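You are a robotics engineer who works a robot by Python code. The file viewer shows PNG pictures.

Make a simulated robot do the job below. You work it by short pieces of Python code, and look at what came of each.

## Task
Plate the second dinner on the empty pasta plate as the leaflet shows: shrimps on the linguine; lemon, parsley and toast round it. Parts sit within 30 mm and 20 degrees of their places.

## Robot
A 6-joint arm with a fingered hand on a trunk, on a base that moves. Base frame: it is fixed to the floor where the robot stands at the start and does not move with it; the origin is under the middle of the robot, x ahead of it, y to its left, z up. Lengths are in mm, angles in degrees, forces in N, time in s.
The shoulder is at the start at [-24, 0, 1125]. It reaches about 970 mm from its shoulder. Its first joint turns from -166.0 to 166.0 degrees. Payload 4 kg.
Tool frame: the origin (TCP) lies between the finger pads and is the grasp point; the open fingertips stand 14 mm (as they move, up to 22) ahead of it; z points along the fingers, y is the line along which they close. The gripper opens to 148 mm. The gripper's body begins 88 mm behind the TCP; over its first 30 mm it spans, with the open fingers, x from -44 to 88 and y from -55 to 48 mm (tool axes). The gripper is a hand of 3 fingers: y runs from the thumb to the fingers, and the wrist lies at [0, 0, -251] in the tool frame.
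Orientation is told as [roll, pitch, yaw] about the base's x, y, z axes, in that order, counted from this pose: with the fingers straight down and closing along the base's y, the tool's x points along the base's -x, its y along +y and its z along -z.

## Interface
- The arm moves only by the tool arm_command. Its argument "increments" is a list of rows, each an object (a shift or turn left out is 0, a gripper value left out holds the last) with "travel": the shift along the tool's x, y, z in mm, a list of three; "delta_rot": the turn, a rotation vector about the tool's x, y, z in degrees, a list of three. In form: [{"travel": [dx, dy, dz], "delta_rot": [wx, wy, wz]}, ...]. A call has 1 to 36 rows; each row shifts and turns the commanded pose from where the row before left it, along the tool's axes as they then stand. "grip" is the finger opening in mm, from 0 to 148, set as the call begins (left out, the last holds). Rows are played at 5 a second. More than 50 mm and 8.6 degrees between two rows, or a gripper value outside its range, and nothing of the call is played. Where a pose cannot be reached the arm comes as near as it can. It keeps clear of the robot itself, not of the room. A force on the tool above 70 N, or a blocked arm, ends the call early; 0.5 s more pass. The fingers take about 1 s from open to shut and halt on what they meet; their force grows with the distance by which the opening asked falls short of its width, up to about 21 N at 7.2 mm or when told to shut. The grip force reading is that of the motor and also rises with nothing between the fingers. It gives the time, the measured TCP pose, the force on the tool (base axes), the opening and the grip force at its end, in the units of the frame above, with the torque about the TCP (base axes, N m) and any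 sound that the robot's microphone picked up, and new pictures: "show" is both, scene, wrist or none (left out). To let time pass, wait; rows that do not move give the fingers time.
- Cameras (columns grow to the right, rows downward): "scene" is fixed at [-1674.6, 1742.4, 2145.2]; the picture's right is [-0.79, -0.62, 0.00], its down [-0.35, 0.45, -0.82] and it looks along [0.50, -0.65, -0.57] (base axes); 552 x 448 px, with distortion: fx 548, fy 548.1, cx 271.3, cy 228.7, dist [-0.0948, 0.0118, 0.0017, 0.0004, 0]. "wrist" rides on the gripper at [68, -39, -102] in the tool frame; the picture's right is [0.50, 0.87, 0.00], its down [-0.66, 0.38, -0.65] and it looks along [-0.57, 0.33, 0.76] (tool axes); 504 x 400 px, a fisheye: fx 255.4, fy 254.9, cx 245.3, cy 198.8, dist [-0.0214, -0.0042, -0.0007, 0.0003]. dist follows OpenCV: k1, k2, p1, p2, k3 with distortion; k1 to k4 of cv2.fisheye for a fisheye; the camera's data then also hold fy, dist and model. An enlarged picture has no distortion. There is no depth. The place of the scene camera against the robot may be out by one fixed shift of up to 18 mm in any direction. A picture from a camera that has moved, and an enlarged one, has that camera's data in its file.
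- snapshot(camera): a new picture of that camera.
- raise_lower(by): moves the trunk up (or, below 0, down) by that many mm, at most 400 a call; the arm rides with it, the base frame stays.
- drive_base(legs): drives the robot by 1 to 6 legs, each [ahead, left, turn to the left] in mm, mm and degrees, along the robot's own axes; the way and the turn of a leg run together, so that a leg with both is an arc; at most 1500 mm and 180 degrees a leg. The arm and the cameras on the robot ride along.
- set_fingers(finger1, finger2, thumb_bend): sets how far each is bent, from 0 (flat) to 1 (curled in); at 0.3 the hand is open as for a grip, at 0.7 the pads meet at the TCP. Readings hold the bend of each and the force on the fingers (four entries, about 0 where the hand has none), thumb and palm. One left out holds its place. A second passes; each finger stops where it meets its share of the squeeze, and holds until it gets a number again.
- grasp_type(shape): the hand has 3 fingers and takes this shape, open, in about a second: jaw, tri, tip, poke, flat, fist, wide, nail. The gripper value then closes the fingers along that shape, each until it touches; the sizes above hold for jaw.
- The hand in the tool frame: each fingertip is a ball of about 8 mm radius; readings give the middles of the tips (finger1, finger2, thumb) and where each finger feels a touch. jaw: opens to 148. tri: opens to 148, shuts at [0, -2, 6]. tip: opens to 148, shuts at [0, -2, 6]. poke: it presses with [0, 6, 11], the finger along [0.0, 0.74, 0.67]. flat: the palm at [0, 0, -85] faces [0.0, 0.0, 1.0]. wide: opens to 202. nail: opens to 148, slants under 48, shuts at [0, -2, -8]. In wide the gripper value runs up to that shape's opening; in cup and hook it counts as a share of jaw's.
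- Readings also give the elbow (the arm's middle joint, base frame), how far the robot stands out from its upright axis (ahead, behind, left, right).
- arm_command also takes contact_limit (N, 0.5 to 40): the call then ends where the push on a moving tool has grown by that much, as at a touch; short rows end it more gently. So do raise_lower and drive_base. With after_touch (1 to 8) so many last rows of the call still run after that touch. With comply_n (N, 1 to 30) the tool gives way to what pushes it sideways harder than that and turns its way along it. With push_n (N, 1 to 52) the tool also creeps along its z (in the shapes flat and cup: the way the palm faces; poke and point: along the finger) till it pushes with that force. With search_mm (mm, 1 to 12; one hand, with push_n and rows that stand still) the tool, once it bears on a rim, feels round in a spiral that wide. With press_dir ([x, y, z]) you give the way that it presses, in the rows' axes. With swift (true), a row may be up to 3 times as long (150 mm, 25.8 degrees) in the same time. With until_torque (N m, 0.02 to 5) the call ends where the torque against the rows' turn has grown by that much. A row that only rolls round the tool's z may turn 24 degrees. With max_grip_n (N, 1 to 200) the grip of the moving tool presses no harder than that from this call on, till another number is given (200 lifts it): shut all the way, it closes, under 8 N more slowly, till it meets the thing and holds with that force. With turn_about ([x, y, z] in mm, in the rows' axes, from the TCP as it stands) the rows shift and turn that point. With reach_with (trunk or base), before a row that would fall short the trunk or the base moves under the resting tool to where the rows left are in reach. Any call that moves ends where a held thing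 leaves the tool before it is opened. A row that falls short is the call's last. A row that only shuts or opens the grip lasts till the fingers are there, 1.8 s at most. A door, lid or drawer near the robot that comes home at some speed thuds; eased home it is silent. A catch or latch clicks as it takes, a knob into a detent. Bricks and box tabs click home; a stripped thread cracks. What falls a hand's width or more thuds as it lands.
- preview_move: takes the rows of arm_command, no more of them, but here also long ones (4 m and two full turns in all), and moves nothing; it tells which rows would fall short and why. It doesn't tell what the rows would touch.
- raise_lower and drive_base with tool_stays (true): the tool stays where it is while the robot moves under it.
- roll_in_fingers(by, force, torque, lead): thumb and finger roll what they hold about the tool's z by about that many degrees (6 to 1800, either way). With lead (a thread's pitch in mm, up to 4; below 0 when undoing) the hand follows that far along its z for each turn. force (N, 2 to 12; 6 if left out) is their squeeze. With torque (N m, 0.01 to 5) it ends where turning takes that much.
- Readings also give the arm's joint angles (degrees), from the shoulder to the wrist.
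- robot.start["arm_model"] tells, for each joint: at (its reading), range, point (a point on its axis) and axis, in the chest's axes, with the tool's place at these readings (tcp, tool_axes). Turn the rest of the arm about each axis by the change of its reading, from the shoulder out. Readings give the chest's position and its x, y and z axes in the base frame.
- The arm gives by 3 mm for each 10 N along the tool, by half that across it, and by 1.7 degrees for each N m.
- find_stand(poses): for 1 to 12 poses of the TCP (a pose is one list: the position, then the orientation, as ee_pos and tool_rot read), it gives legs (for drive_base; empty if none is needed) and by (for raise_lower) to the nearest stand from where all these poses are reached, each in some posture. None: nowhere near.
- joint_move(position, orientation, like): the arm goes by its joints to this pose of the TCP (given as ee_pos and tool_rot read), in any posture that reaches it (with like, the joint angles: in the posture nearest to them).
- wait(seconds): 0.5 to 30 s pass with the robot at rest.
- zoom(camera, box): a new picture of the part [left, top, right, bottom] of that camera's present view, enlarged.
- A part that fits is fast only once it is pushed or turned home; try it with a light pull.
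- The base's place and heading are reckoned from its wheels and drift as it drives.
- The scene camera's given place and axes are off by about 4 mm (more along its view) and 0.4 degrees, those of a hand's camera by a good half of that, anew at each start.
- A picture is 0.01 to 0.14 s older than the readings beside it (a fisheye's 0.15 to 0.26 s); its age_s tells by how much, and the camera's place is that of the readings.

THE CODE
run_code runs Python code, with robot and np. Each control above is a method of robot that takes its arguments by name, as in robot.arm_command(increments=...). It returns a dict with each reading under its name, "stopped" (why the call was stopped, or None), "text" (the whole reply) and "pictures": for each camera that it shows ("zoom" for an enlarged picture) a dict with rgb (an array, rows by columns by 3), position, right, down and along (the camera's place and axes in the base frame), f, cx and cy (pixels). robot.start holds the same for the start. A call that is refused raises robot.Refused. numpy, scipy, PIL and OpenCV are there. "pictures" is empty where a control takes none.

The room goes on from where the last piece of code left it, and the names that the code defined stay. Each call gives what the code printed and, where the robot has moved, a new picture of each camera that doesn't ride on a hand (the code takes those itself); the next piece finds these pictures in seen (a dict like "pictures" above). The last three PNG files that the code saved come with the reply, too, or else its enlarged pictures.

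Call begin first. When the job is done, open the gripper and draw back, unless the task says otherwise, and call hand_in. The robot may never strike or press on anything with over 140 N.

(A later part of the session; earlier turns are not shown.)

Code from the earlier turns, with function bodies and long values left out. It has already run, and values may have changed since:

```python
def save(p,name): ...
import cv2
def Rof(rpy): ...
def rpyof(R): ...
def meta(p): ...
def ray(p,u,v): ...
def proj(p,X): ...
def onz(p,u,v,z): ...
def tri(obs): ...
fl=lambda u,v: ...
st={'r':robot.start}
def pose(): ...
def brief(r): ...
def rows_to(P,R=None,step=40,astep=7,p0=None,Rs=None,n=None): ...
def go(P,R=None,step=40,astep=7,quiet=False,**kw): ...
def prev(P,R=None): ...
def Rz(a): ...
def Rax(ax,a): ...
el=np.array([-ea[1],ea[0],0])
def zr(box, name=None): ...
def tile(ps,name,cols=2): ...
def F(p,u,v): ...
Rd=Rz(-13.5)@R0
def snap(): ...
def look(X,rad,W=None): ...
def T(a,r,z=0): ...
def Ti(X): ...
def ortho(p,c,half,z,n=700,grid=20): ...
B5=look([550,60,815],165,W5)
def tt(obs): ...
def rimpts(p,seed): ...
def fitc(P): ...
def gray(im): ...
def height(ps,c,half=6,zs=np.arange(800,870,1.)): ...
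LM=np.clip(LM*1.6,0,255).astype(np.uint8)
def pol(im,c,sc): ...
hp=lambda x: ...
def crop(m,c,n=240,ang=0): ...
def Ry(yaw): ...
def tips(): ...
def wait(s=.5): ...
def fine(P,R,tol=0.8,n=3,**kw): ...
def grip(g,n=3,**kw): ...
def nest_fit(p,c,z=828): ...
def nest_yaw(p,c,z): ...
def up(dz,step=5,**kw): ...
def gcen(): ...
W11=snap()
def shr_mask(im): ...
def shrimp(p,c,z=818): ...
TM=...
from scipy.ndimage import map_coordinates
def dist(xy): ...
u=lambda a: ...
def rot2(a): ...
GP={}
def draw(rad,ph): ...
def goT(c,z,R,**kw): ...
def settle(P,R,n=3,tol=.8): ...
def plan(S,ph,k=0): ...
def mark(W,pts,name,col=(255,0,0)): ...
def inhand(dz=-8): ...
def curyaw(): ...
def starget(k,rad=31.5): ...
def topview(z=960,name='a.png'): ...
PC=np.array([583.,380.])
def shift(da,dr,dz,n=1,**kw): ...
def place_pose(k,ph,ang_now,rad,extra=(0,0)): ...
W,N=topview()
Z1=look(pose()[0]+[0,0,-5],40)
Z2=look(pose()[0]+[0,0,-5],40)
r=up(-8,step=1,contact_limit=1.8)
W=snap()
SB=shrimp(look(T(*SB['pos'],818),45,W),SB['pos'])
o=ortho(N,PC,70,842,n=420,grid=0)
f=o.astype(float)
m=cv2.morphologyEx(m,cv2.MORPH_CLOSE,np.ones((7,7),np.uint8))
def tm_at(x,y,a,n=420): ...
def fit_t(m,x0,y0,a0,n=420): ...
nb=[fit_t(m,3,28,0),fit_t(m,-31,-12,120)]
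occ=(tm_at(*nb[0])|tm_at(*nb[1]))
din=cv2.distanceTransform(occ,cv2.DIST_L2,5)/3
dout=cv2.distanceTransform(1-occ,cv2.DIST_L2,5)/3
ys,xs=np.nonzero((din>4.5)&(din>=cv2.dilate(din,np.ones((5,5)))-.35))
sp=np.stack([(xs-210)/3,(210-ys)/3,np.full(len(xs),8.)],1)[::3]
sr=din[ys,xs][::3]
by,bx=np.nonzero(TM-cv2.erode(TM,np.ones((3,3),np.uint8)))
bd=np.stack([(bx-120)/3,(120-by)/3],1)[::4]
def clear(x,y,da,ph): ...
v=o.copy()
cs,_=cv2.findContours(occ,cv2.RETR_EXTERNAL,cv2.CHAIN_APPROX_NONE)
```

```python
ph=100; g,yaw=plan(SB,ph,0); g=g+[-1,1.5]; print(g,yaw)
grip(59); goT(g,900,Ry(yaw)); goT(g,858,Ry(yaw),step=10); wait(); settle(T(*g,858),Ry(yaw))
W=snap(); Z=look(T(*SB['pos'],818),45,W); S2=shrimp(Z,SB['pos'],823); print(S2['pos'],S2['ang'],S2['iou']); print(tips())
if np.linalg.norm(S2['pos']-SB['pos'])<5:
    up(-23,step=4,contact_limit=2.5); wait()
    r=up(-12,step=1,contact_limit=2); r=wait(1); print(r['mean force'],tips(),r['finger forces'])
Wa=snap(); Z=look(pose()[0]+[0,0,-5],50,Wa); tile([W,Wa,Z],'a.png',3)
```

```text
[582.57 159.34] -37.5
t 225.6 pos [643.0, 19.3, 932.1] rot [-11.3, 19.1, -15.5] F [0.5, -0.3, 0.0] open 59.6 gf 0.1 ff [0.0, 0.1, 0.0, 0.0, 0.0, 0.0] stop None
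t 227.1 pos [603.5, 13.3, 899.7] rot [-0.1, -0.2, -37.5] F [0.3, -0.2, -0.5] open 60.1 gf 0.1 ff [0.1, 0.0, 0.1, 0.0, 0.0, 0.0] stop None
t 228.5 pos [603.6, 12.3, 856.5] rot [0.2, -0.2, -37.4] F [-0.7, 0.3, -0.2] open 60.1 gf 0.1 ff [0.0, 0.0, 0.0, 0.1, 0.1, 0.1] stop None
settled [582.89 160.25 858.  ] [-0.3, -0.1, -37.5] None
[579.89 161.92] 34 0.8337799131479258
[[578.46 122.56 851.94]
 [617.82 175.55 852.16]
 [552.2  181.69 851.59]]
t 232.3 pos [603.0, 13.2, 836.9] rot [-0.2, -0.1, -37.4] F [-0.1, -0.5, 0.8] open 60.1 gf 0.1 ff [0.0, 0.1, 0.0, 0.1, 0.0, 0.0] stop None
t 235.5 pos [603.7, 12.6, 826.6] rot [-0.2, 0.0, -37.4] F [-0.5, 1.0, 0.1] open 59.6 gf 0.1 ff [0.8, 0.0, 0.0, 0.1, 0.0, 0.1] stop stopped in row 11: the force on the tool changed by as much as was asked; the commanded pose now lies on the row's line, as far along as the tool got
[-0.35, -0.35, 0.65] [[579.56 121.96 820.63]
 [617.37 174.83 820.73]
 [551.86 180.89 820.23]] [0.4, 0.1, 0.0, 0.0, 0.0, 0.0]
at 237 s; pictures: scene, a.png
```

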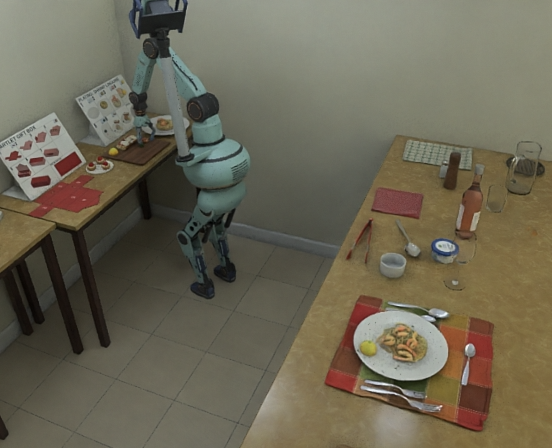

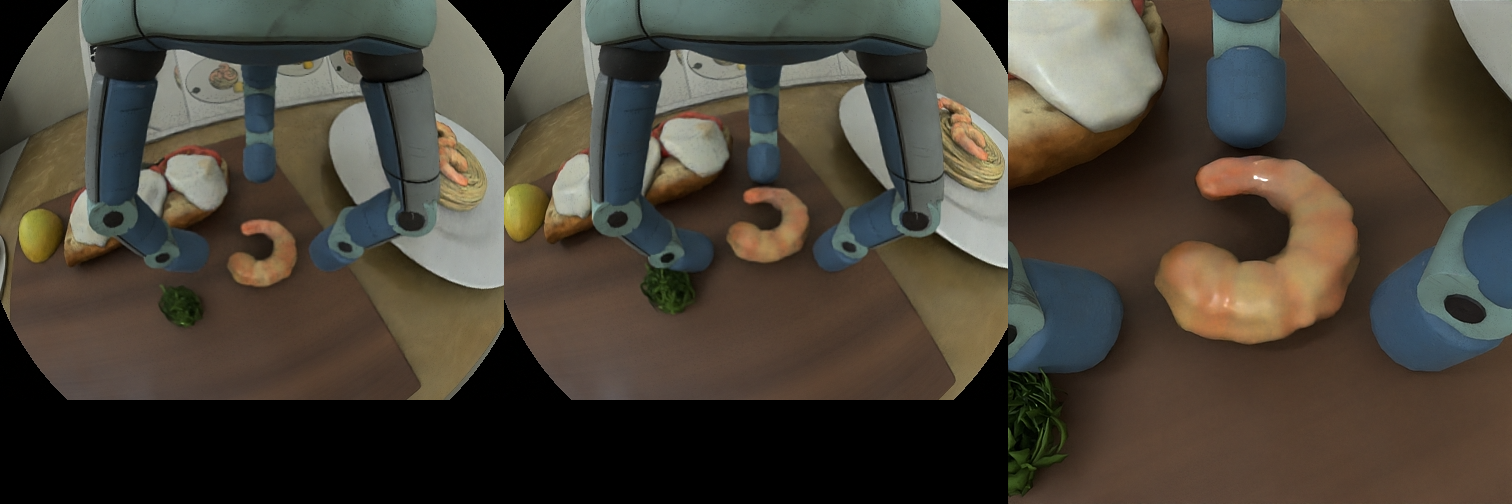

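```python
shift(0,0,0.8)
r=grip(30,n=8,max_grip_n=4); print(r['fingertips'],r.get('touch'))
Z1=look(pose()[0]+[0,0,-5],40)
up(8,step=2); up(10,step=4); r=wait(3); brief(r); print(r['mean force'],r['fingertips'],r.get('touch'))
S,off=inhand(-4); print(S['pos'],S['ang'],S['iou'],off)
Z2=look(pose()[0]+[0,0,-5],40); tile([Z1,Z2,cv2.resize(S['vis'],(500,500))],'a.png',3)
```

```text
t 237.2 pos [603.6, 13.7, 829.2] rot [-0.2, -0.1, -37.4] F [-0.3, 0.8, -0.3] open 59.8 gf 0.1 ff [0.0, 0.0, 0.0, 0.0, 0.0, 0.0] stop None
t 239.4 pos [603.7, 13.7, 829.1] rot [-0.2, -0.1, -37.4] F [-0.1, 0.8, 0.1] open 44.9 gf 3.9 ff [2.5, 2.4, 0.1, 0.0, 2.3, 0.0] stop None
[[25.5, 14.1, 6.4], [-26.6, 15.0, 6.6], [0.6, -30.3, 3.9]] [[20.3, 10.8, 3.7], [-21.0, 11.8, 8.8], [1.3, -24.2, 6.7]]
t 240.5 pos [603.8, 12.6, 836.6] rot [-0.2, 0.0, -37.4] F [-0.9, 0.4, -0.9] open 44.9 gf 3.9 ff [2.5, 2.4, 0.0, 0.0, 2.3, 0.0] stop None
t 241.6 pos [603.8, 13.3, 845.3] rot [-0.2, -0.1, -37.4] F [-0.3, -0.2, -0.6] open 44.9 gf 4.1 ff [2.6, 2.4, 0.1, 0.0, 2.3, 0.1] stop None
t 244.6 pos [603.8, 13.3, 844.8] rot [-0.2, -0.1, -37.4] F [0.7, 0.3, -0.7] open 44.9 gf 3.3 ff [2.7, 2.3, 0.0, 0.1, 2.3, 0.0] stop None
[0.27, 0.1, 0.0] [[25.5, 14.1, 6.4], [-26.6, 15.0, 6.6], [0.6, -30.3, 3.9]] [[20.6, 10.0, 3.6], [-21.5, 12.2, 8.6], [1.4, -24.5, 6.6]]
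[580.89 160.2 ] 35 0.8038439796495195 [-0.11 -2.33  0.01]
at 245 s; pictures: scene, a.png
```

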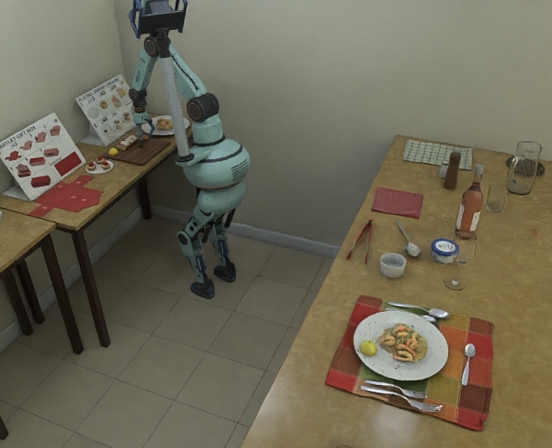

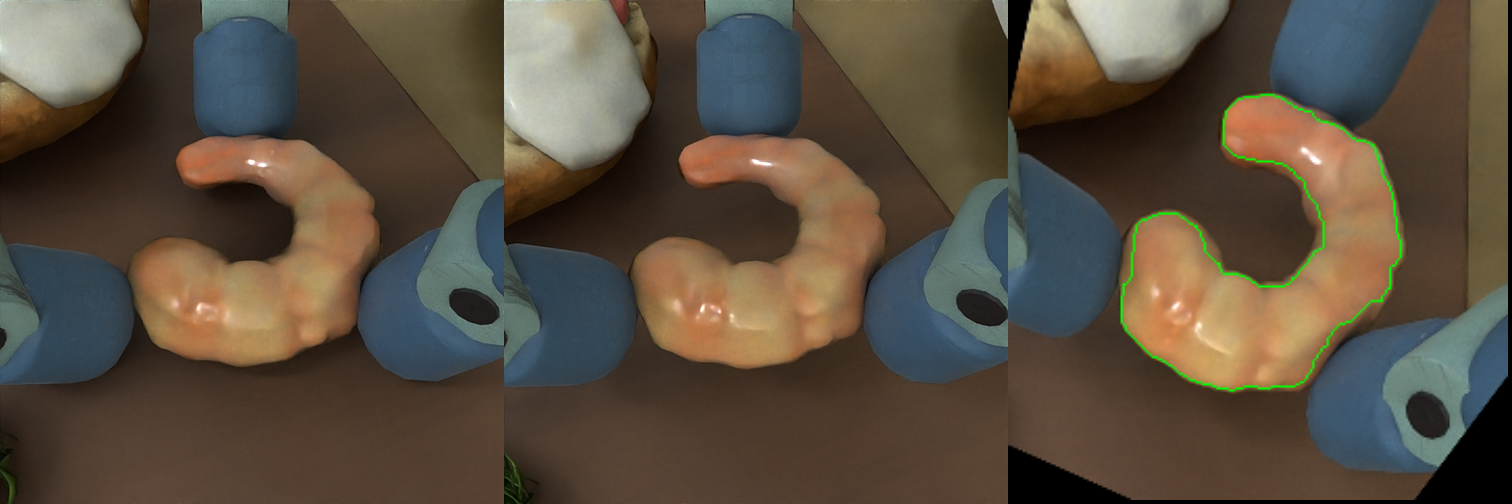

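```python
k=234; rotn=((34.5+k+180)%360)-180; Rp=Ry(curyaw()+rotn)
gpos=PC+(np.array([33,-20.])+rot2(k)@GP[100][:2])[::-1]
P=T(*gpos,0)-Rp@gcen(); P[2]=0; print(curyaw()+rotn,Ti(P))
up(52,step=12)
go(P+[0,0,897],Rp,step=20,astep=5); wait(); go(P+[0,0,868],Rp,step=6); wait(); settle(P+[0,0,868],Rp)
W=snap(); Z=look(pose()[0]+[0,0,-20],70,W)
o=ortho(Z,PC,70,844,n=560)
for t in tips(): cv2.circle(o,(int(280+4*(t[1]-PC[1])),int(280-4*(t[0]-PC[0]))),34,(255,0,0),1)
print(tips()); tile([Z,o],'a.png')
```

```text
-128.9 [565.69 416.56   0.  ]
t 245.9 pos [602.5, 13.7, 897.6] rot [-0.2, -0.1, -37.4] F [-0.1, -0.2, 0.1] open 44.9 gf 3.7 ff [2.5, 2.3, 0.1, 0.1, 2.3, 0.0] stop None
t 250.1 pos [662.0, -240.8, 896.7] rot [0.0, 0.3, -129.0] F [0.0, -0.1, -0.3] open 45.0 gf 4.0 ff [2.4, 2.2, 0.1, 0.1, 2.2, 0.1] stop None
t 252.0 pos [659.4, -236.0, 868.4] rot [0.0, -0.2, -129.0] F [-0.7, 0.1, 0.8] open 45.0 gf 3.6 ff [2.4, 2.2, 0.1, 0.1, 2.2, 0.0] stop None
settled [565.52 416.05 867.2 ] [-0.4, 0.4, -129.0] None
[[594.54 413.16 860.88]
 [552.11 443.41 860.31]
 [548.86 390.7  863.52]]
at 254 s; pictures: scene, a.png
```

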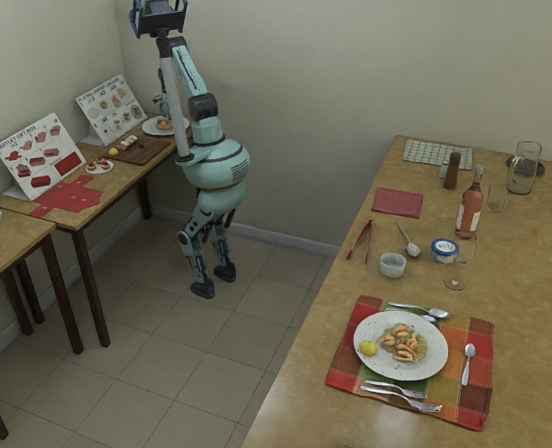

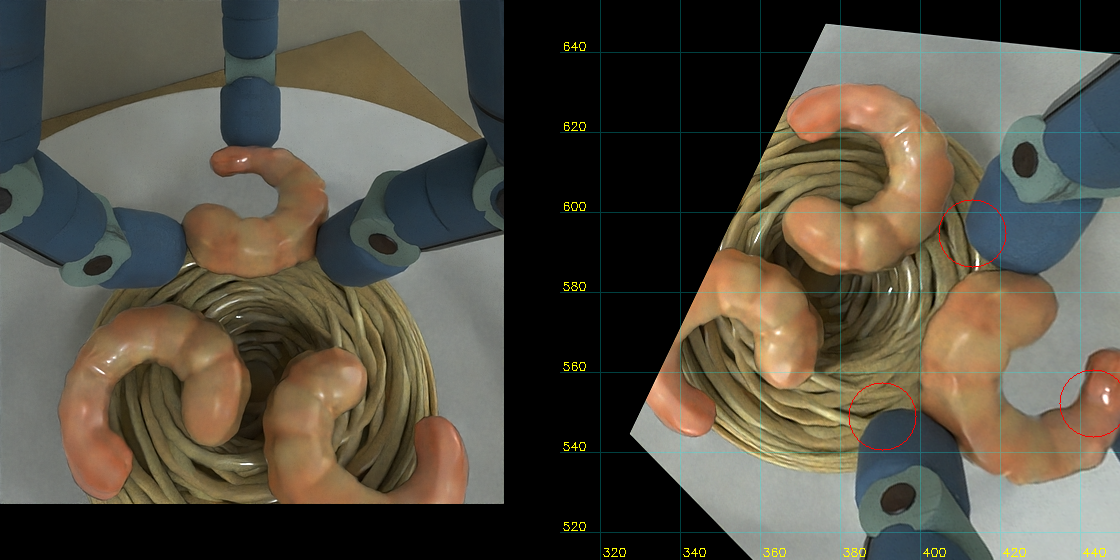

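```python
shift(0,0.8,-8,n=4,contact_limit=2)
Za=look(pose()[0]+[0,0,-12],70)
r=up(-14,step=1,contact_limit=1.8); r=wait(1); print(r['mean force'],tips(),r['finger forces'],r.get('touch'))
W=snap(); Z=look(pose()[0]+[0,0,-7],70,W); tile([Za,Z],'a.png')
```

```text
t 255.4 pos [661.1, -238.0, 860.8] rot [-0.3, 0.4, -129.0] F [-0.6, 0.7, -0.2] open 45.3 gf 4.2 ff [2.5, 2.4, 0.1, 0.0, 2.5, 0.1] stop None
t 258.4 pos [661.2, -239.0, 850.4] rot [-0.3, 0.4, -129.0] F [0.1, -0.2, 0.6] open 46.6 gf 4.0 ff [2.3, 2.8, 0.0, 0.0, 2.9, 0.1] stop stopped in row 12: the force on the tool changed by as much as was asked; the commanded pose now lies on the row's line, as far along as the tool got
[-0.2, -0.23, 0.58] [[595.82 413.35 844.81]
 [553.28 443.8  845.14]
 [549.43 391.61 846.76]] [2.5, 2.3, 0.0, 0.0, 2.9, 0.1] [[21.4, 10.8, 4.6], [-20.9, 12.1, 7.4], [1.6, -24.4, 5.8]]
at 259 s; pictures: scene, a.png
```

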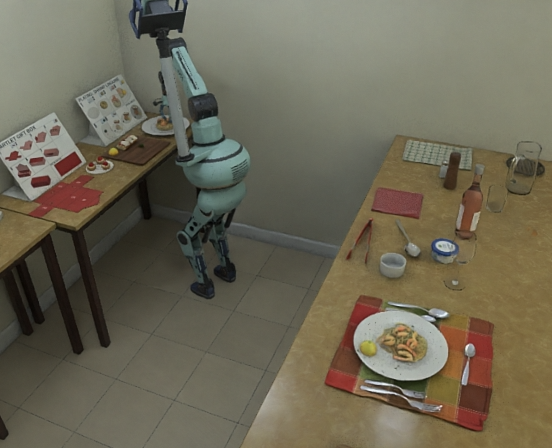

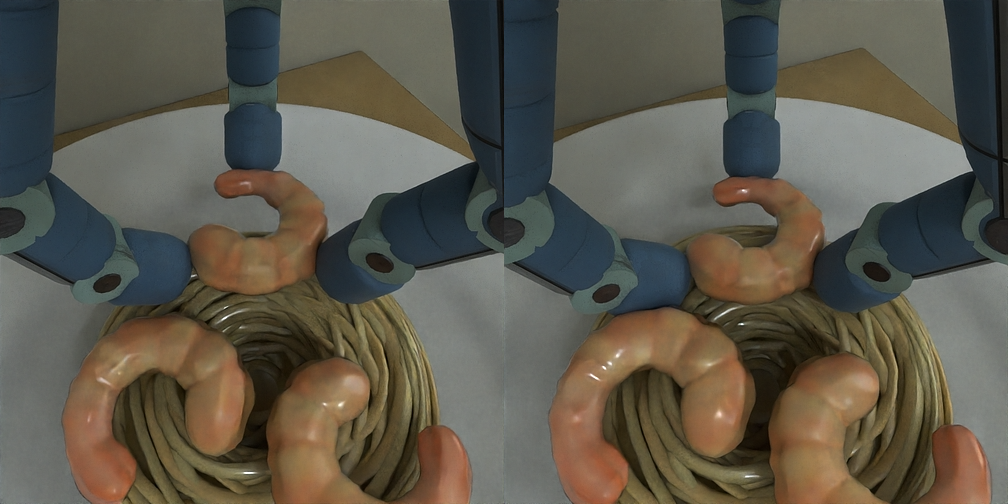

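```python
shift(0,0,1.2); shift(0,-4,0,n=4,contact_limit=2); wait(); print(tips(),st['r']['finger forces'])
r=up(-5,step=.7,contact_limit=1.8); r=wait(1); print(r['mean force'],tips(),r['finger forces'],r.get('touch'))
W=snap(); Z=look(pose()[0]+[0,0,-7],70,W); tile([Z,ortho(Z,PC,70,844,n=504)],'a.png')
```

```text
t 259.9 pos [661.6, -238.4, 852.3] rot [-0.3, 0.4, -129.0] F [-0.3, -0.5, 0.5] open 46.6 gf 4.4 ff [2.4, 2.1, 0.1, 0.0, 2.6, 0.0] stop None
t 261.1 pos [662.3, -235.0, 850.1] rot [-0.3, 0.3, -129.0] F [0.1, -0.3, 0.3] open 46.6 gf 4.2 ff [2.5, 2.1, 0.0, 0.0, 2.6, 0.0] stop None
[[598.01 409.82 844.41]
 [555.47 440.28 844.74]
 [551.63 388.08 846.36]] [2.6, 2.2, 0.1, 0.0, 2.6, 0.0]
t 263.0 pos [662.1, -234.9, 849.8] rot [-0.4, 0.4, -129.1] F [-0.5, 0.8, 2.0] open 45.2 gf 3.8 ff [2.9, 2.2, 0.0, 0.0, 3.1, 0.0] stop stopped in row 5: the force on the tool changed by as much as was asked; the commanded pose now lies on the row's line, as far along as the tool got
[-0.17, 0.03, 1.36] [[597.84 411.92 843.77]
 [554.45 439.7  844.02]
 [551.67 388.05 846.22]] [2.6, 2.9, 0.0, 0.1, 3.0, 0.0] [[20.1, 11.2, 4.9], [-21.4, 12.2, 7.1], [0.9, -23.8, 6.2]]
at 264 s; pictures: scene, a.png
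```

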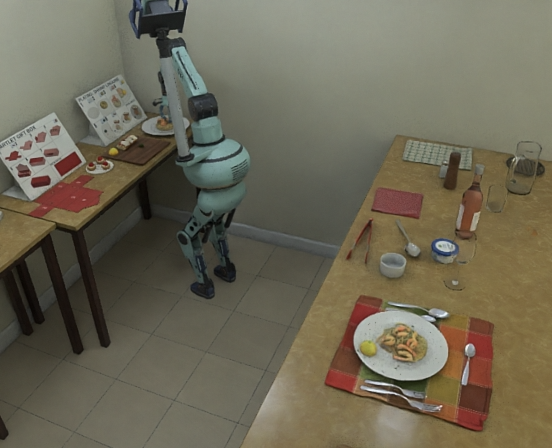

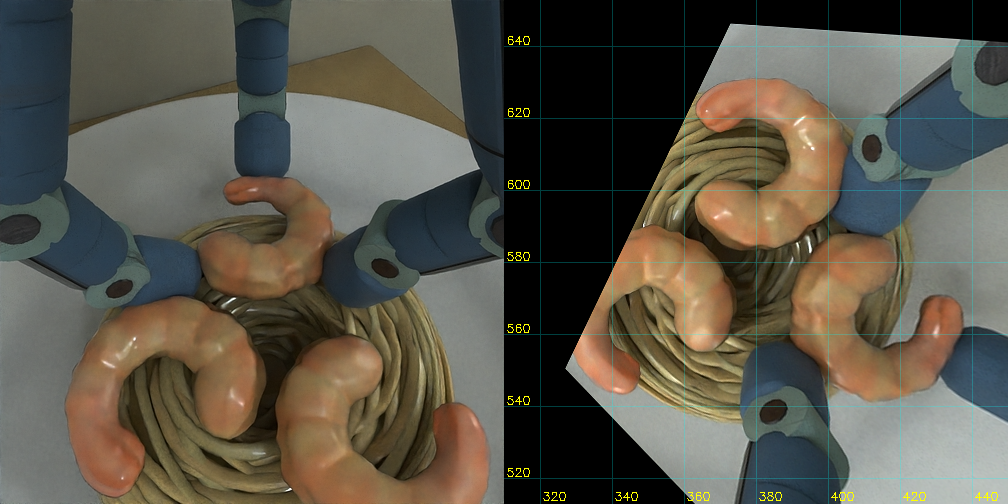

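```python
grip(50,n=4); wait(1); print(st['r']['finger forces'])
Za=look(pose()[0]+[0,0,-7],70)
up(14,step=1.5); Zb=look(pose()[0]+[0,0,-20],70); up(50,step=12)
go(T(590,380,940),Ry(-60),quiet=True)
W,N=topview()
tile([Za,Zb,ortho(N,PC,70,841,n=420),LM[240:660,240:660]],'a.png')
```

```text
t 265.7 pos [661.3, -236.7, 849.6] rot [-0.4, 0.4, -129.0] F [-1.0, -1.2, 0.4] open 49.7 gf 0.1 ff [0.1, 0.0, 0.1, 0.1, 0.0, 0.1] stop None
[0.1, 0.0, 0.0, 0.1, 0.1, 0.1]
t 268.9 pos [662.2, -235.3, 864.1] rot [-0.3, 0.4, -129.0] F [-0.1, -0.1, -1.5] open 49.5 gf 0.0 ff [0.0, 0.0, 0.0, 0.1, 0.0, 0.0] stop None
t 270.3 pos [661.0, -235.3, 915.7] rot [-0.3, 0.4, -129.0] F [0.3, 0.0, 0.6] open 49.5 gf 0.0 ff [0.0, 0.0, 0.0, 0.0, 0.0, 0.0] stop None
t 276.4 pos [685.7, -193.5, 959.4] rot [-16.3, 26.0, -17.6] F [0.3, 0.6, 0.0] open 147.9 gf 0.1 ff [0.1, 0.0, 0.0, 0.1, 0.1, 0.0] stop None
at 277 s; pictures: scene, a.png
```

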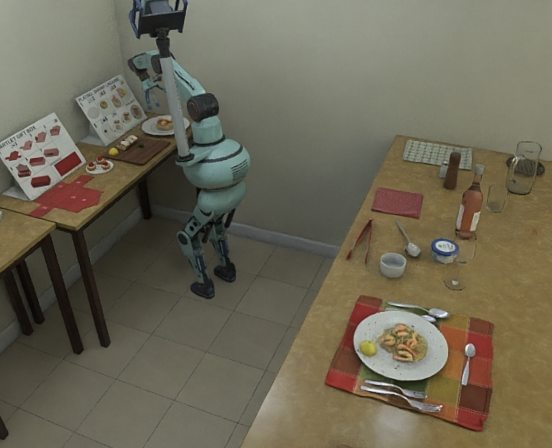

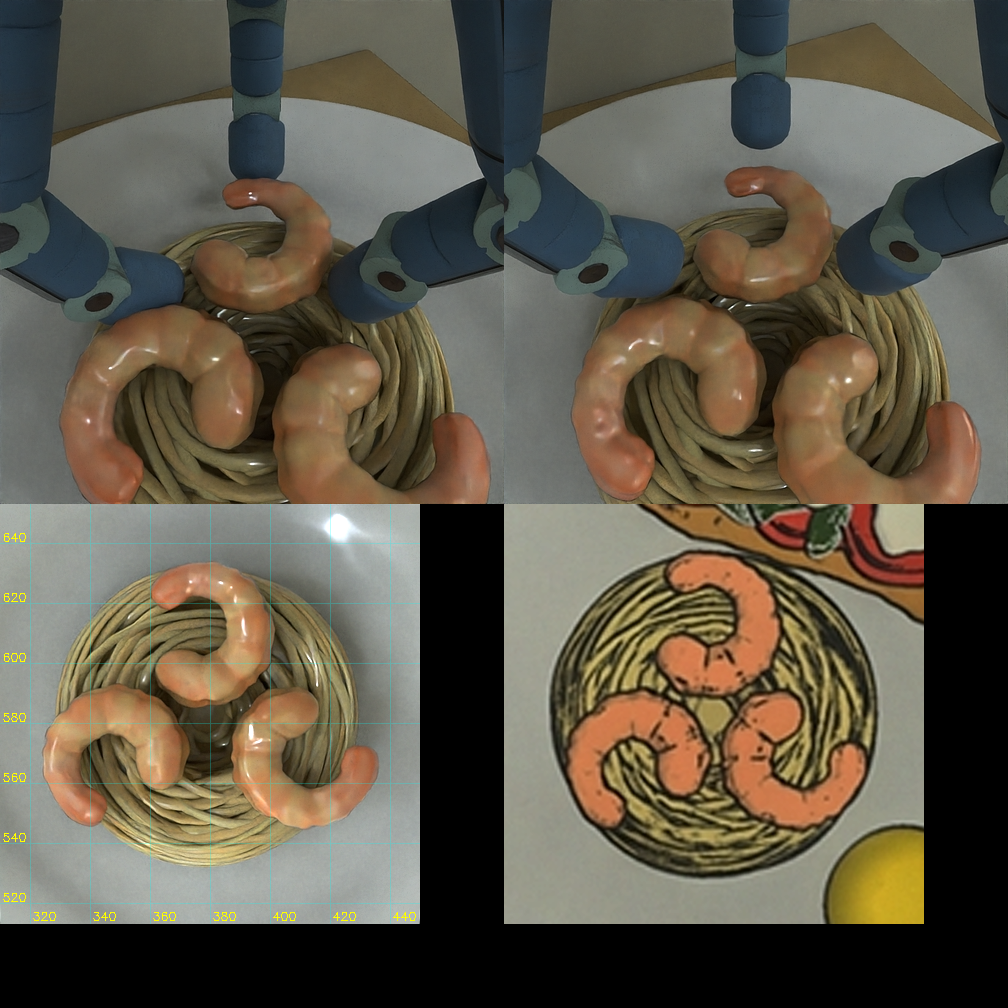

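```python
Rq=Rax(el,14)@Rd
f2=np.array(st['r']['fingertips'][1]); prof=[]
def tipgo(a,r,z,**kw): return go(T(a,r,z)-Rq@f2,Rq,quiet=True,**kw)
tipgo(PC[0],PC[1]-128,880); wait(); 
for rho,z0 in [(128,842),(113,838),(100,835),(90,833),(80,830),(72,826)]:
    tipgo(PC[0],PC[1]-rho,z0,step=8,contact_limit=3); wait()
    p,R=pose(); r=robot.arm_command(increments=[{'travel':(R.T@np.array([0,0,-1.2])).tolist()}]*25,contact_limit=1.8); st['r']=r
    r=wait(); t=tips()[1]; prof.append((np.hypot(*(t[:2]-PC)),t[2]-8)); print(np.array(prof[-1]),r['mean force'],r['finger forces'],r.get('touch'))
    p,R=pose(); st['r']=robot.arm_command(increments=[{'travel':(R.T@np.array([0,0,4.])).tolist()}]*2)
up(80,step=12)
```

```text
[129.57 821.58] [-0.3, -0.22, 0.03] [0.0, 0.5, 0.0, 0.1, 0.0, 0.0] [None, [-75.4, 48.9, 12.1], None]
[112.21 818.72] [-0.32, -0.04, 0.86] [0.0, 0.5, 0.0, 0.1, 0.0, 0.0] [None, [-75.7, 49.6, 12.1], None]
[101.28 816.05] [0.12, 0.21, 0.69] [0.0, 0.4, 0.0, 0.1, 0.0, 0.0] [None, [-74.5, 49.0, 12.3], None]
[ 88.27 814.77] [-0.45, -0.33, 0.42] [0.1, 0.5, 0.0, 0.0, 0.1, 0.1] [None, [-75.1, 48.8, 11.2], None]
[ 79.55 808.39] [-0.21, -0.2, 0.14] [0.0, 0.3, 0.0, 0.0, 0.0, 0.1] None
[ 70.84 807.37] [-0.08, -0.44, 0.4] [0.0, 0.5, 0.0, 0.1, 0.0, 0.1] [None, [-75.2, 48.9, 11.7], None]
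t 315.1 pos [570.9, -151.8, 929.3] rot [-7.0, 12.3, -14.3] F [-0.1, 0.3, -0.1] open 147.9 gf 0.0 ff [0.0, 0.0, 0.1, 0.0, 0.0, 0.0] stop None
at 315 s; pictures: scene
```

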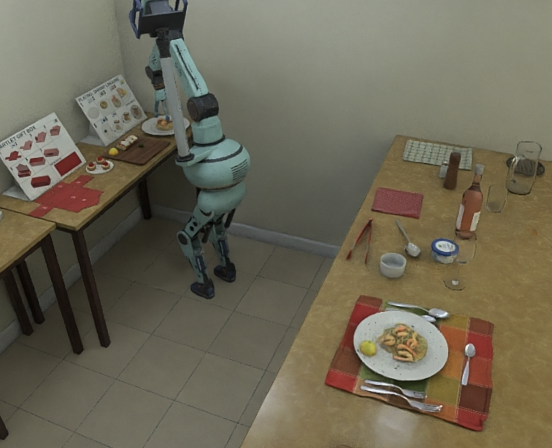

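```python
goT((680,30),975,Rax(el,32)@Rd); wait()
W12=snap(); Z=look(T(665,-18,825),50,W12); TZ=look(T(662,88,830),90,W12)
def lemon_fit(p,c,z):
    o=ortho(p,c,45,z,n=270,grid=0); f=o.astype(float)
    m=((f[...,1]>75)&(f[...,1]-f[...,2]>50)&(f[...,0]-f[...,1]<45)).astype(np.uint8)
    m=cv2.morphologyEx(m,cv2.MORPH_CLOSE,np.ones((9,9),np.uint8)); m=cv2.morphologyEx(m,cv2.MORPH_OPEN,np.ones((15,15),np.uint8))
    cs,_=cv2.findContours(m,cv2.RETR_EXTERNAL,cv2.CHAIN_APPROX_NONE); P=max(cs,key=cv2.contourArea)[:,0].astype(float)
    q,e=fitc(P); return np.array((c[0]+45-(q[1]+.5)/3,c[1]-45+(q[0]+.5)/3)),q[2]/3,e/3
print(lemon_fit(Z,(665,-18),814),Ti(W12['position']))
tile([ortho(W12,(665,20),80,816,n=560),ortho(Z,(665,-18),45,814,n=560)],'a.png')
```

```text
t 317.4 pos [659.8, 165.8, 973.1] rot [-17.4, 26.9, -17.3] F [0.1, 0.8, -0.6] open 147.9 gf 0.0 ff [0.0, 0.0, 0.0, 0.0, 0.0, 0.1] stop None
(array([665.76, -21.36]), np.float64(25.55126153644308), np.float64(0.12417244804660754)) [ 666.02   26.45 1101.4 ]
at 318 s; pictures: scene, a.png
```

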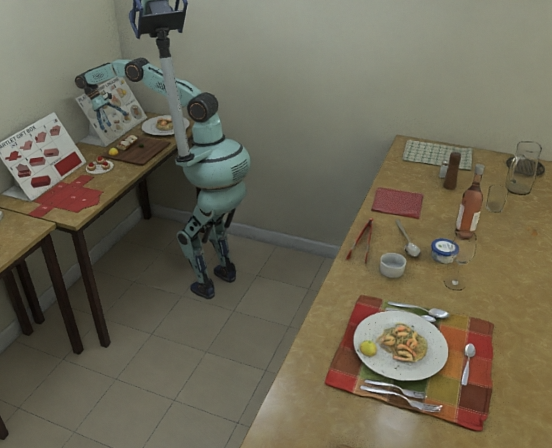

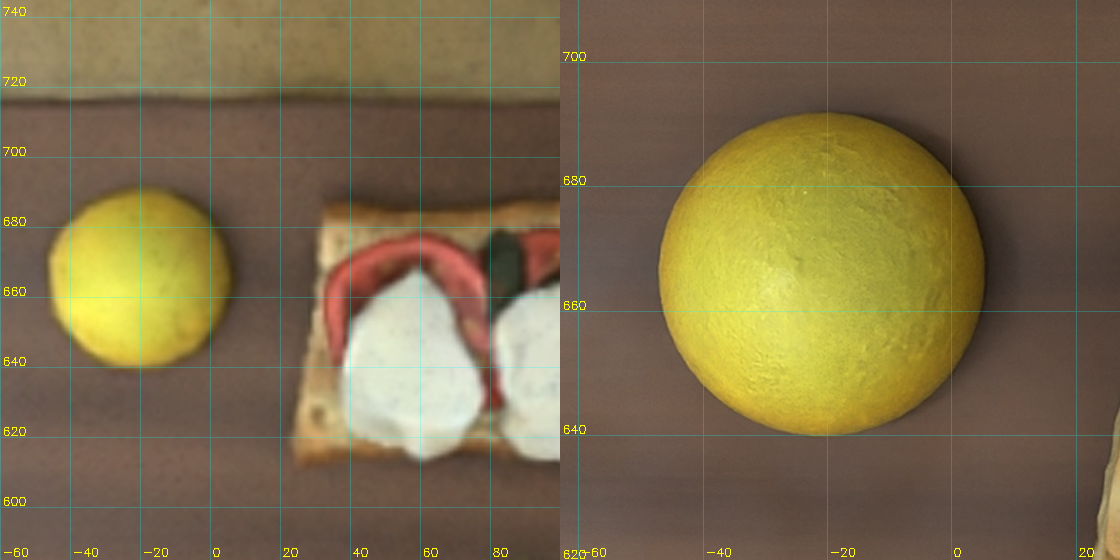

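```python
goT((680,90),990,Rax(el,32)@Rd); wait()
W13=snap(); TZ=look(T(655,90,830),95,W13)
tile([ortho(B5,(655,80),110,833,n=550),ortho(TZ,(655,80),110,833,n=550),ortho(W11,(655,80),110,833,n=550),W13],'a.png')
```

```text
t 318.7 pos [678.0, 106.5, 990.8] rot [-17.7, 27.4, -18.0] F [0.7, 0.8, 1.0] open 147.9 gf 0.0 ff [0.0, 0.1, 0.1, 0.1, 0.0, 0.0] stop None
at 319 s; pictures: scene, a.png
```

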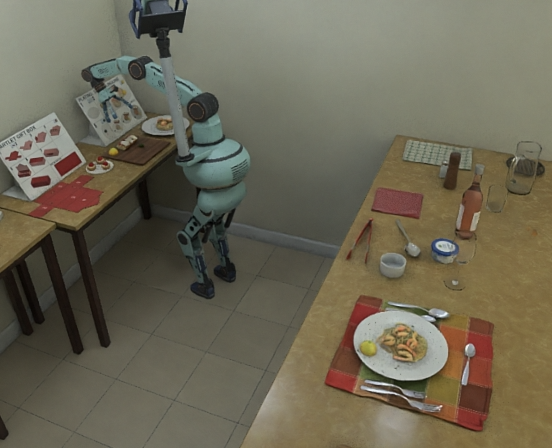

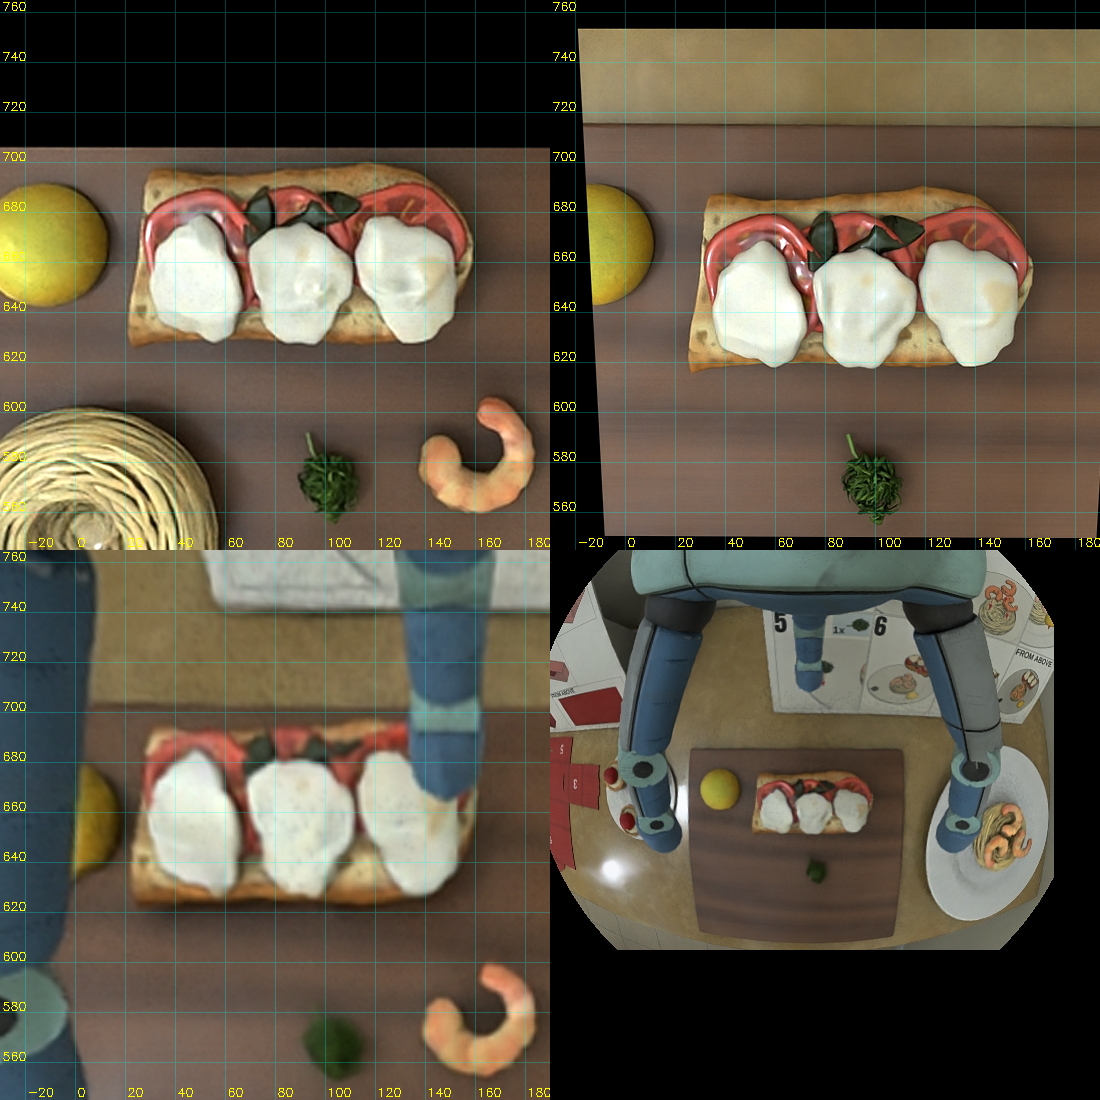

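```python
LC=np.array([665.3,-20.3]); yaw=-48.5
goT((660,20),960,Rd); grip(70); goT(LC,910,Ry(yaw)); goT(LC,880,Ry(yaw),step=10); wait(); settle(T(*LC,880),Ry(yaw))
W=snap(); Z=look(T(*LC,825),50,W)
o=ortho(Z,LC,45,812,n=500); cv2.circle(o,(250,250),int(25.5*500/90),(255,0,0),1)
tile([W,Z,o],'a.png',3); print(tips())
```

```text
t 320.6 pos [638.0, 167.6, 961.3] rot [0.0, 0.0, -13.4] F [-0.6, -0.5, 0.5] open 147.9 gf 0.1 ff [0.0, 0.0, 0.0, 0.0, 0.0, 0.0] stop None
t 322.9 pos [638.3, 167.6, 961.3] rot [-0.1, 0.3, -13.5] F [0.3, 0.1, 0.0] open 69.7 gf 0.1 ff [0.0, 0.0, 0.0, 0.0, 0.0, 0.1] stop None
t 324.5 pos [633.1, 209.2, 909.5] rot [0.4, -0.2, -48.9] F [-0.6, 0.2, -0.6] open 69.7 gf 0.1 ff [0.0, 0.1, 0.1, 0.1, 0.0, 0.1] stop None
t 325.6 pos [633.7, 207.8, 880.1] rot [-0.1, 0.4, -48.3] F [0.0, -0.8, 0.4] open 69.7 gf 0.1 ff [0.1, 0.0, 0.1, 0.1, 0.0, 0.1] stop None
settled [665.18 -19.69 880.2 ] [-0.1, -0.1, -48.3] None
[[668.42 -61.87 874.4 ]
 [700.3    4.69 874.13]
 [626.18  -1.32 874.08]]
at 328 s; pictures: scene, a.png
```

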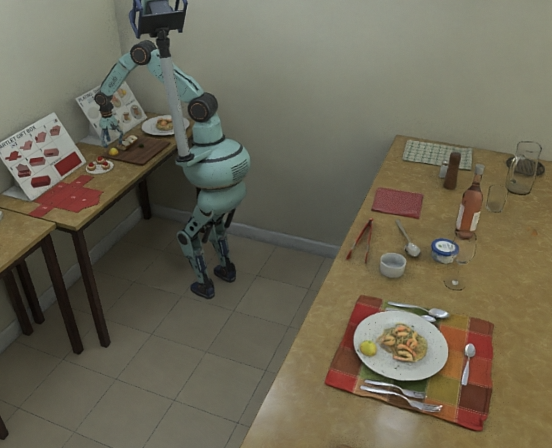

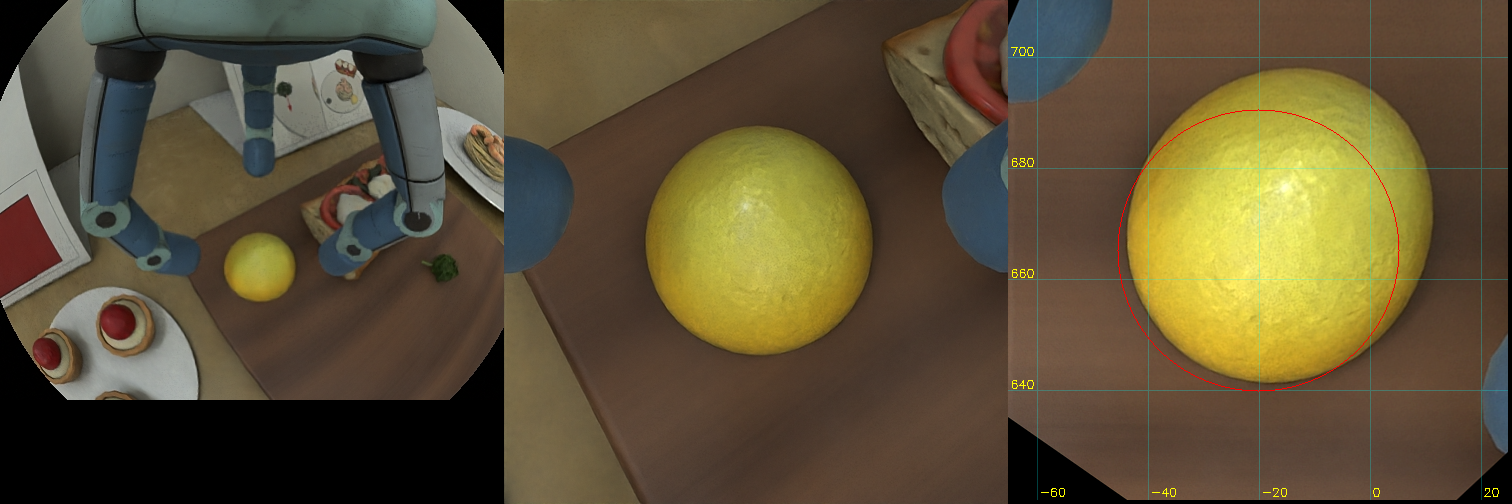

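```python
shift(0.7,0.7,-44,n=11,contact_limit=2.5); wait()
r=up(-13,step=1,contact_limit=2); r=wait(1); print(r['mean force'],tips(),r['finger forces'])
shift(0,0,0.5)
r=grip(30,n=9,max_grip_n=5); print(r['fingertips'],r.get('touch'))
zg=pose()[0][2]; Z1=look(pose()[0],50)
up(6,step=1.5); r=wait(2); brief(r); print(r['mean force'],r['fingertips'],r.get('touch'))
Z2=look(pose()[0],50); tile([Z1,Z2],'a.png')
```

```text
t 330.5 pos [632.1, 207.8, 835.5] rot [-0.1, -0.1, -48.3] F [0.3, 0.9, -0.3] open 69.7 gf 0.1 ff [0.1, 0.0, 0.0, 0.0, 0.0, 0.0] stop None
t 333.6 pos [632.1, 207.5, 826.7] rot [0.0, -0.1, -48.3] F [-0.2, 0.5, 1.1] open 69.5 gf 0.1 ff [0.6, 0.0, 0.0, 0.1, 0.0, 0.0] stop stopped in row 11: the force on the tool changed by as much as was asked; the commanded pose now lies on the row's line, as far along as the tool got
[-0.17, -0.1, 0.67] [[668.8  -62.32 820.34]
 [700.12   4.95 820.66]
 [626.01  -1.07 820.5 ]] [0.4, 0.0, 0.1, 0.0, 0.1, 0.1]
t 335.3 pos [631.4, 207.7, 827.6] rot [0.0, -0.1, -48.3] F [0.0, -0.2, -0.8] open 69.9 gf 0.0 ff [0.0, 0.1, 0.0, 0.0, 0.1, 0.0] stop None
t 337.8 pos [631.5, 207.7, 827.3] rot [0.0, -0.1, -48.3] F [0.2, 0.3, 0.3] open 44.6 gf 5.5 ff [4.0, 3.5, 0.0, 0.1, 3.8, 0.1] stop None
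[[27.1, 15.8, 5.5], [-27.0, 14.6, 5.8], [-0.1, -29.6, 6.2]] [[22.3, 13.3, 8.1], [-21.4, 13.7, 8.0], [1.1, -23.6, 7.7]]
t 339.0 pos [631.5, 208.0, 833.8] rot [0.0, -0.1, -48.3] F [0.0, -0.4, -1.2] open 44.6 gf 5.1 ff [3.7, 3.4, 0.0, 0.0, 3.6, 0.1] stop None
t 341.0 pos [631.5, 208.0, 833.7] rot [-0.1, -0.1, -48.3] F [0.2, -0.4, 0.7] open 44.6 gf 5.2 ff [3.7, 3.3, 0.0, 0.0, 3.7, 0.0] stop None
[-0.02, -0.13, -0.67] [[27.1, 15.8, 5.5], [-27.0, 14.6, 5.8], [-0.1, -29.6, 6.2]] [[22.0, 12.9, 7.8], [-20.9, 12.9, 8.0], [0.8, -23.9, 8.3]]
at 341 s; pictures: scene, a.png
```

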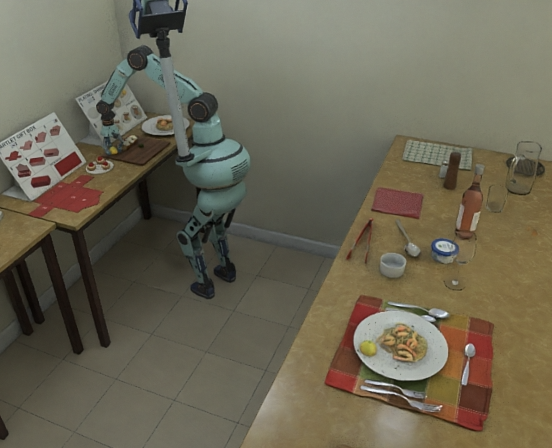

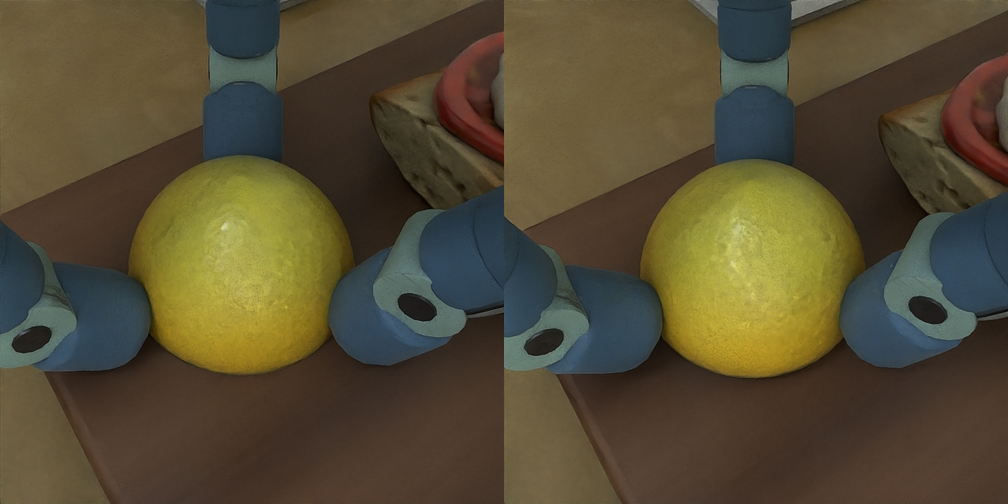

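```python
def tiltR(xy,deg):
    d=-T(xy[1],xy[0],0); d/=np.linalg.norm(d); return Rax(np.cross([0,0,1],d),deg)
xy=99*u(-45.2); Rt=tiltR(xy,10); Rp=Rt@Ry(-28.5); nrm=Rt[:,2]
base=T(*(PC+xy[::-1]),816.7); P=base+14.8*nrm-Rp@gcen(); print(Ti(P))
up(62,step=8); print(st['r']['fingertips'])
goT((560,150),895,Ry(-35),step=15); 
prev(P+[0,0,60],Rp)
go(P+[0,0,62],Rp,step=15,astep=3); wait(); print(st['r']['fingertips'],st['r']['touch'])
W=snap(); Z=look(pose()[0],50,W); tile([W,Z],'a.png')
r=robot.zoom(camera='scene',box=[135,90,205,150]); save(r['pictures']['zoom'],'b.png')
```

```text
[514.16 448.88 831.44]
t 343.0 pos [631.8, 208.1, 897.3] rot [0.0, -0.1, -48.3] F [-0.9, 0.2, -0.2] open 44.9 gf 5.0 ff [4.3, 3.2, 0.1, 0.0, 3.5, 0.0] stop None
[[26.8, 15.0, 6.5], [-26.0, 15.6, 6.3], [-0.1, -29.6, 6.2]]
t 346.3 pos [578.2, 15.2, 891.5] rot [-0.1, 0.3, -35.5] F [-0.6, -0.6, 0.0] open 45.7 gf 5.2 ff [4.0, 3.1, 0.0, 0.1, 3.4, 0.0] stop None
every row is in reach
fingertips at the last pose, as now bent (base frame): [[606.0, -260.0, 885.0], [653.0, -285.0, 885.0], [608.0, -311.0, 891.0]]
t 351.0 pos [621.8, -286.5, 894.9] rot [-9.8, -0.1, -28.4] F [0.0, 0.0, -0.8] open 45.0 gf 4.7 ff [3.6, 2.9, 0.0, 0.1, 3.4, 0.0] stop None
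[[26.2, 15.4, 5.5], [-27.2, 14.6, 5.9], [0.0, -30.1, 6.3]] [[20.2, 12.5, 7.9], [-21.0, 12.7, 7.7], [1.2, -24.4, 8.0]]
at 351 s; pictures: scene, a.png, b.png
```

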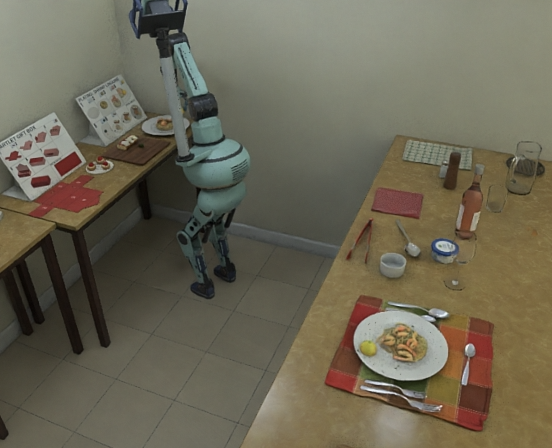

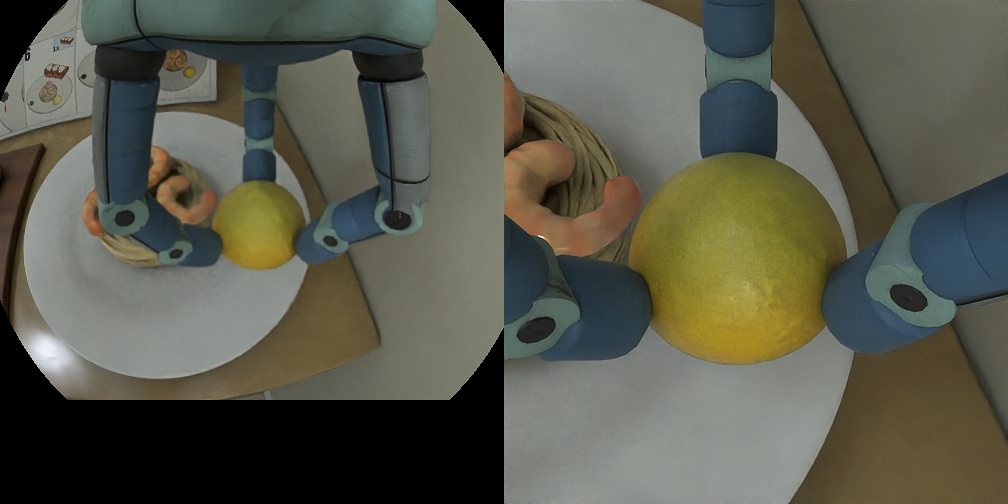

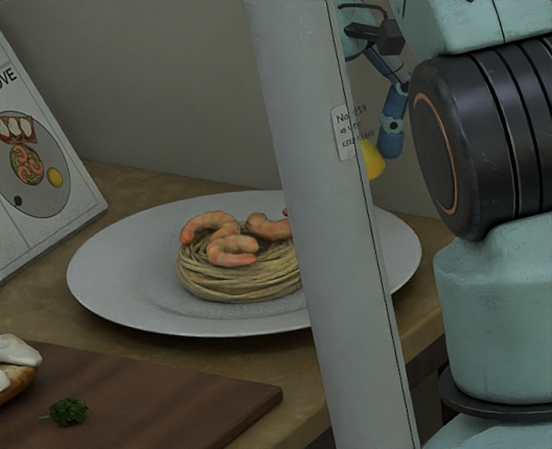

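```python
go(P+[0,0,25],Rp,step=6,contact_limit=2.5); wait(); Za=snap()
go(P+[0,0,9],Rp,step=3,contact_limit=2.5); wait(); print(Ti(pose()[0]))
r=up(-16,step=1,contact_limit=1.8); r=wait(1); print(r['mean force'],Ti(pose()[0]),tips(),r['finger forces'],r.get('touch'))
W=snap(); Z=look(pose()[0],60,W); tile([Za,W,Z],'a.png',3)
```

```text
t 353.4 pos [620.9, -283.9, 857.0] rot [-9.9, -0.1, -28.4] F [-0.2, 0.0, -0.2] open 45.7 gf 5.6 ff [4.0, 3.2, 0.0, 0.0, 3.3, 0.0] stop None
t 355.6 pos [620.3, -284.6, 838.6] rot [-10.1, 0.3, -28.2] F [-0.4, -0.9, -0.5] open 44.6 gf 5.1 ff [3.5, 3.5, 0.0, 0.1, 3.5, 0.0] stop None
[513.9  449.15 838.7 ]
t 358.4 pos [620.9, -282.1, 830.7] rot [-10.1, 0.3, -28.2] F [0.2, -0.6, 1.5] open 45.6 gf 4.8 ff [4.2, 3.3, 0.1, 0.1, 3.5, 0.0] stop stopped in row 9: the force on the tool changed by as much as was asked; the commanded pose now lies on the row's line, as far along as the tool got
[0.27, -0.14, 0.34] [515.31 446.86 830.7 ] [[506.93 418.59 823.33]
 [543.49 455.   822.68]
 [493.68 468.7  829.78]] [4.3, 3.3, 0.1, 0.1, 3.6, 0.0] [[22.6, 11.8, 8.7], [-20.3, 12.7, 7.3], [1.1, -24.0, 8.1]]
at 359 s; pictures: scene, a.png
```

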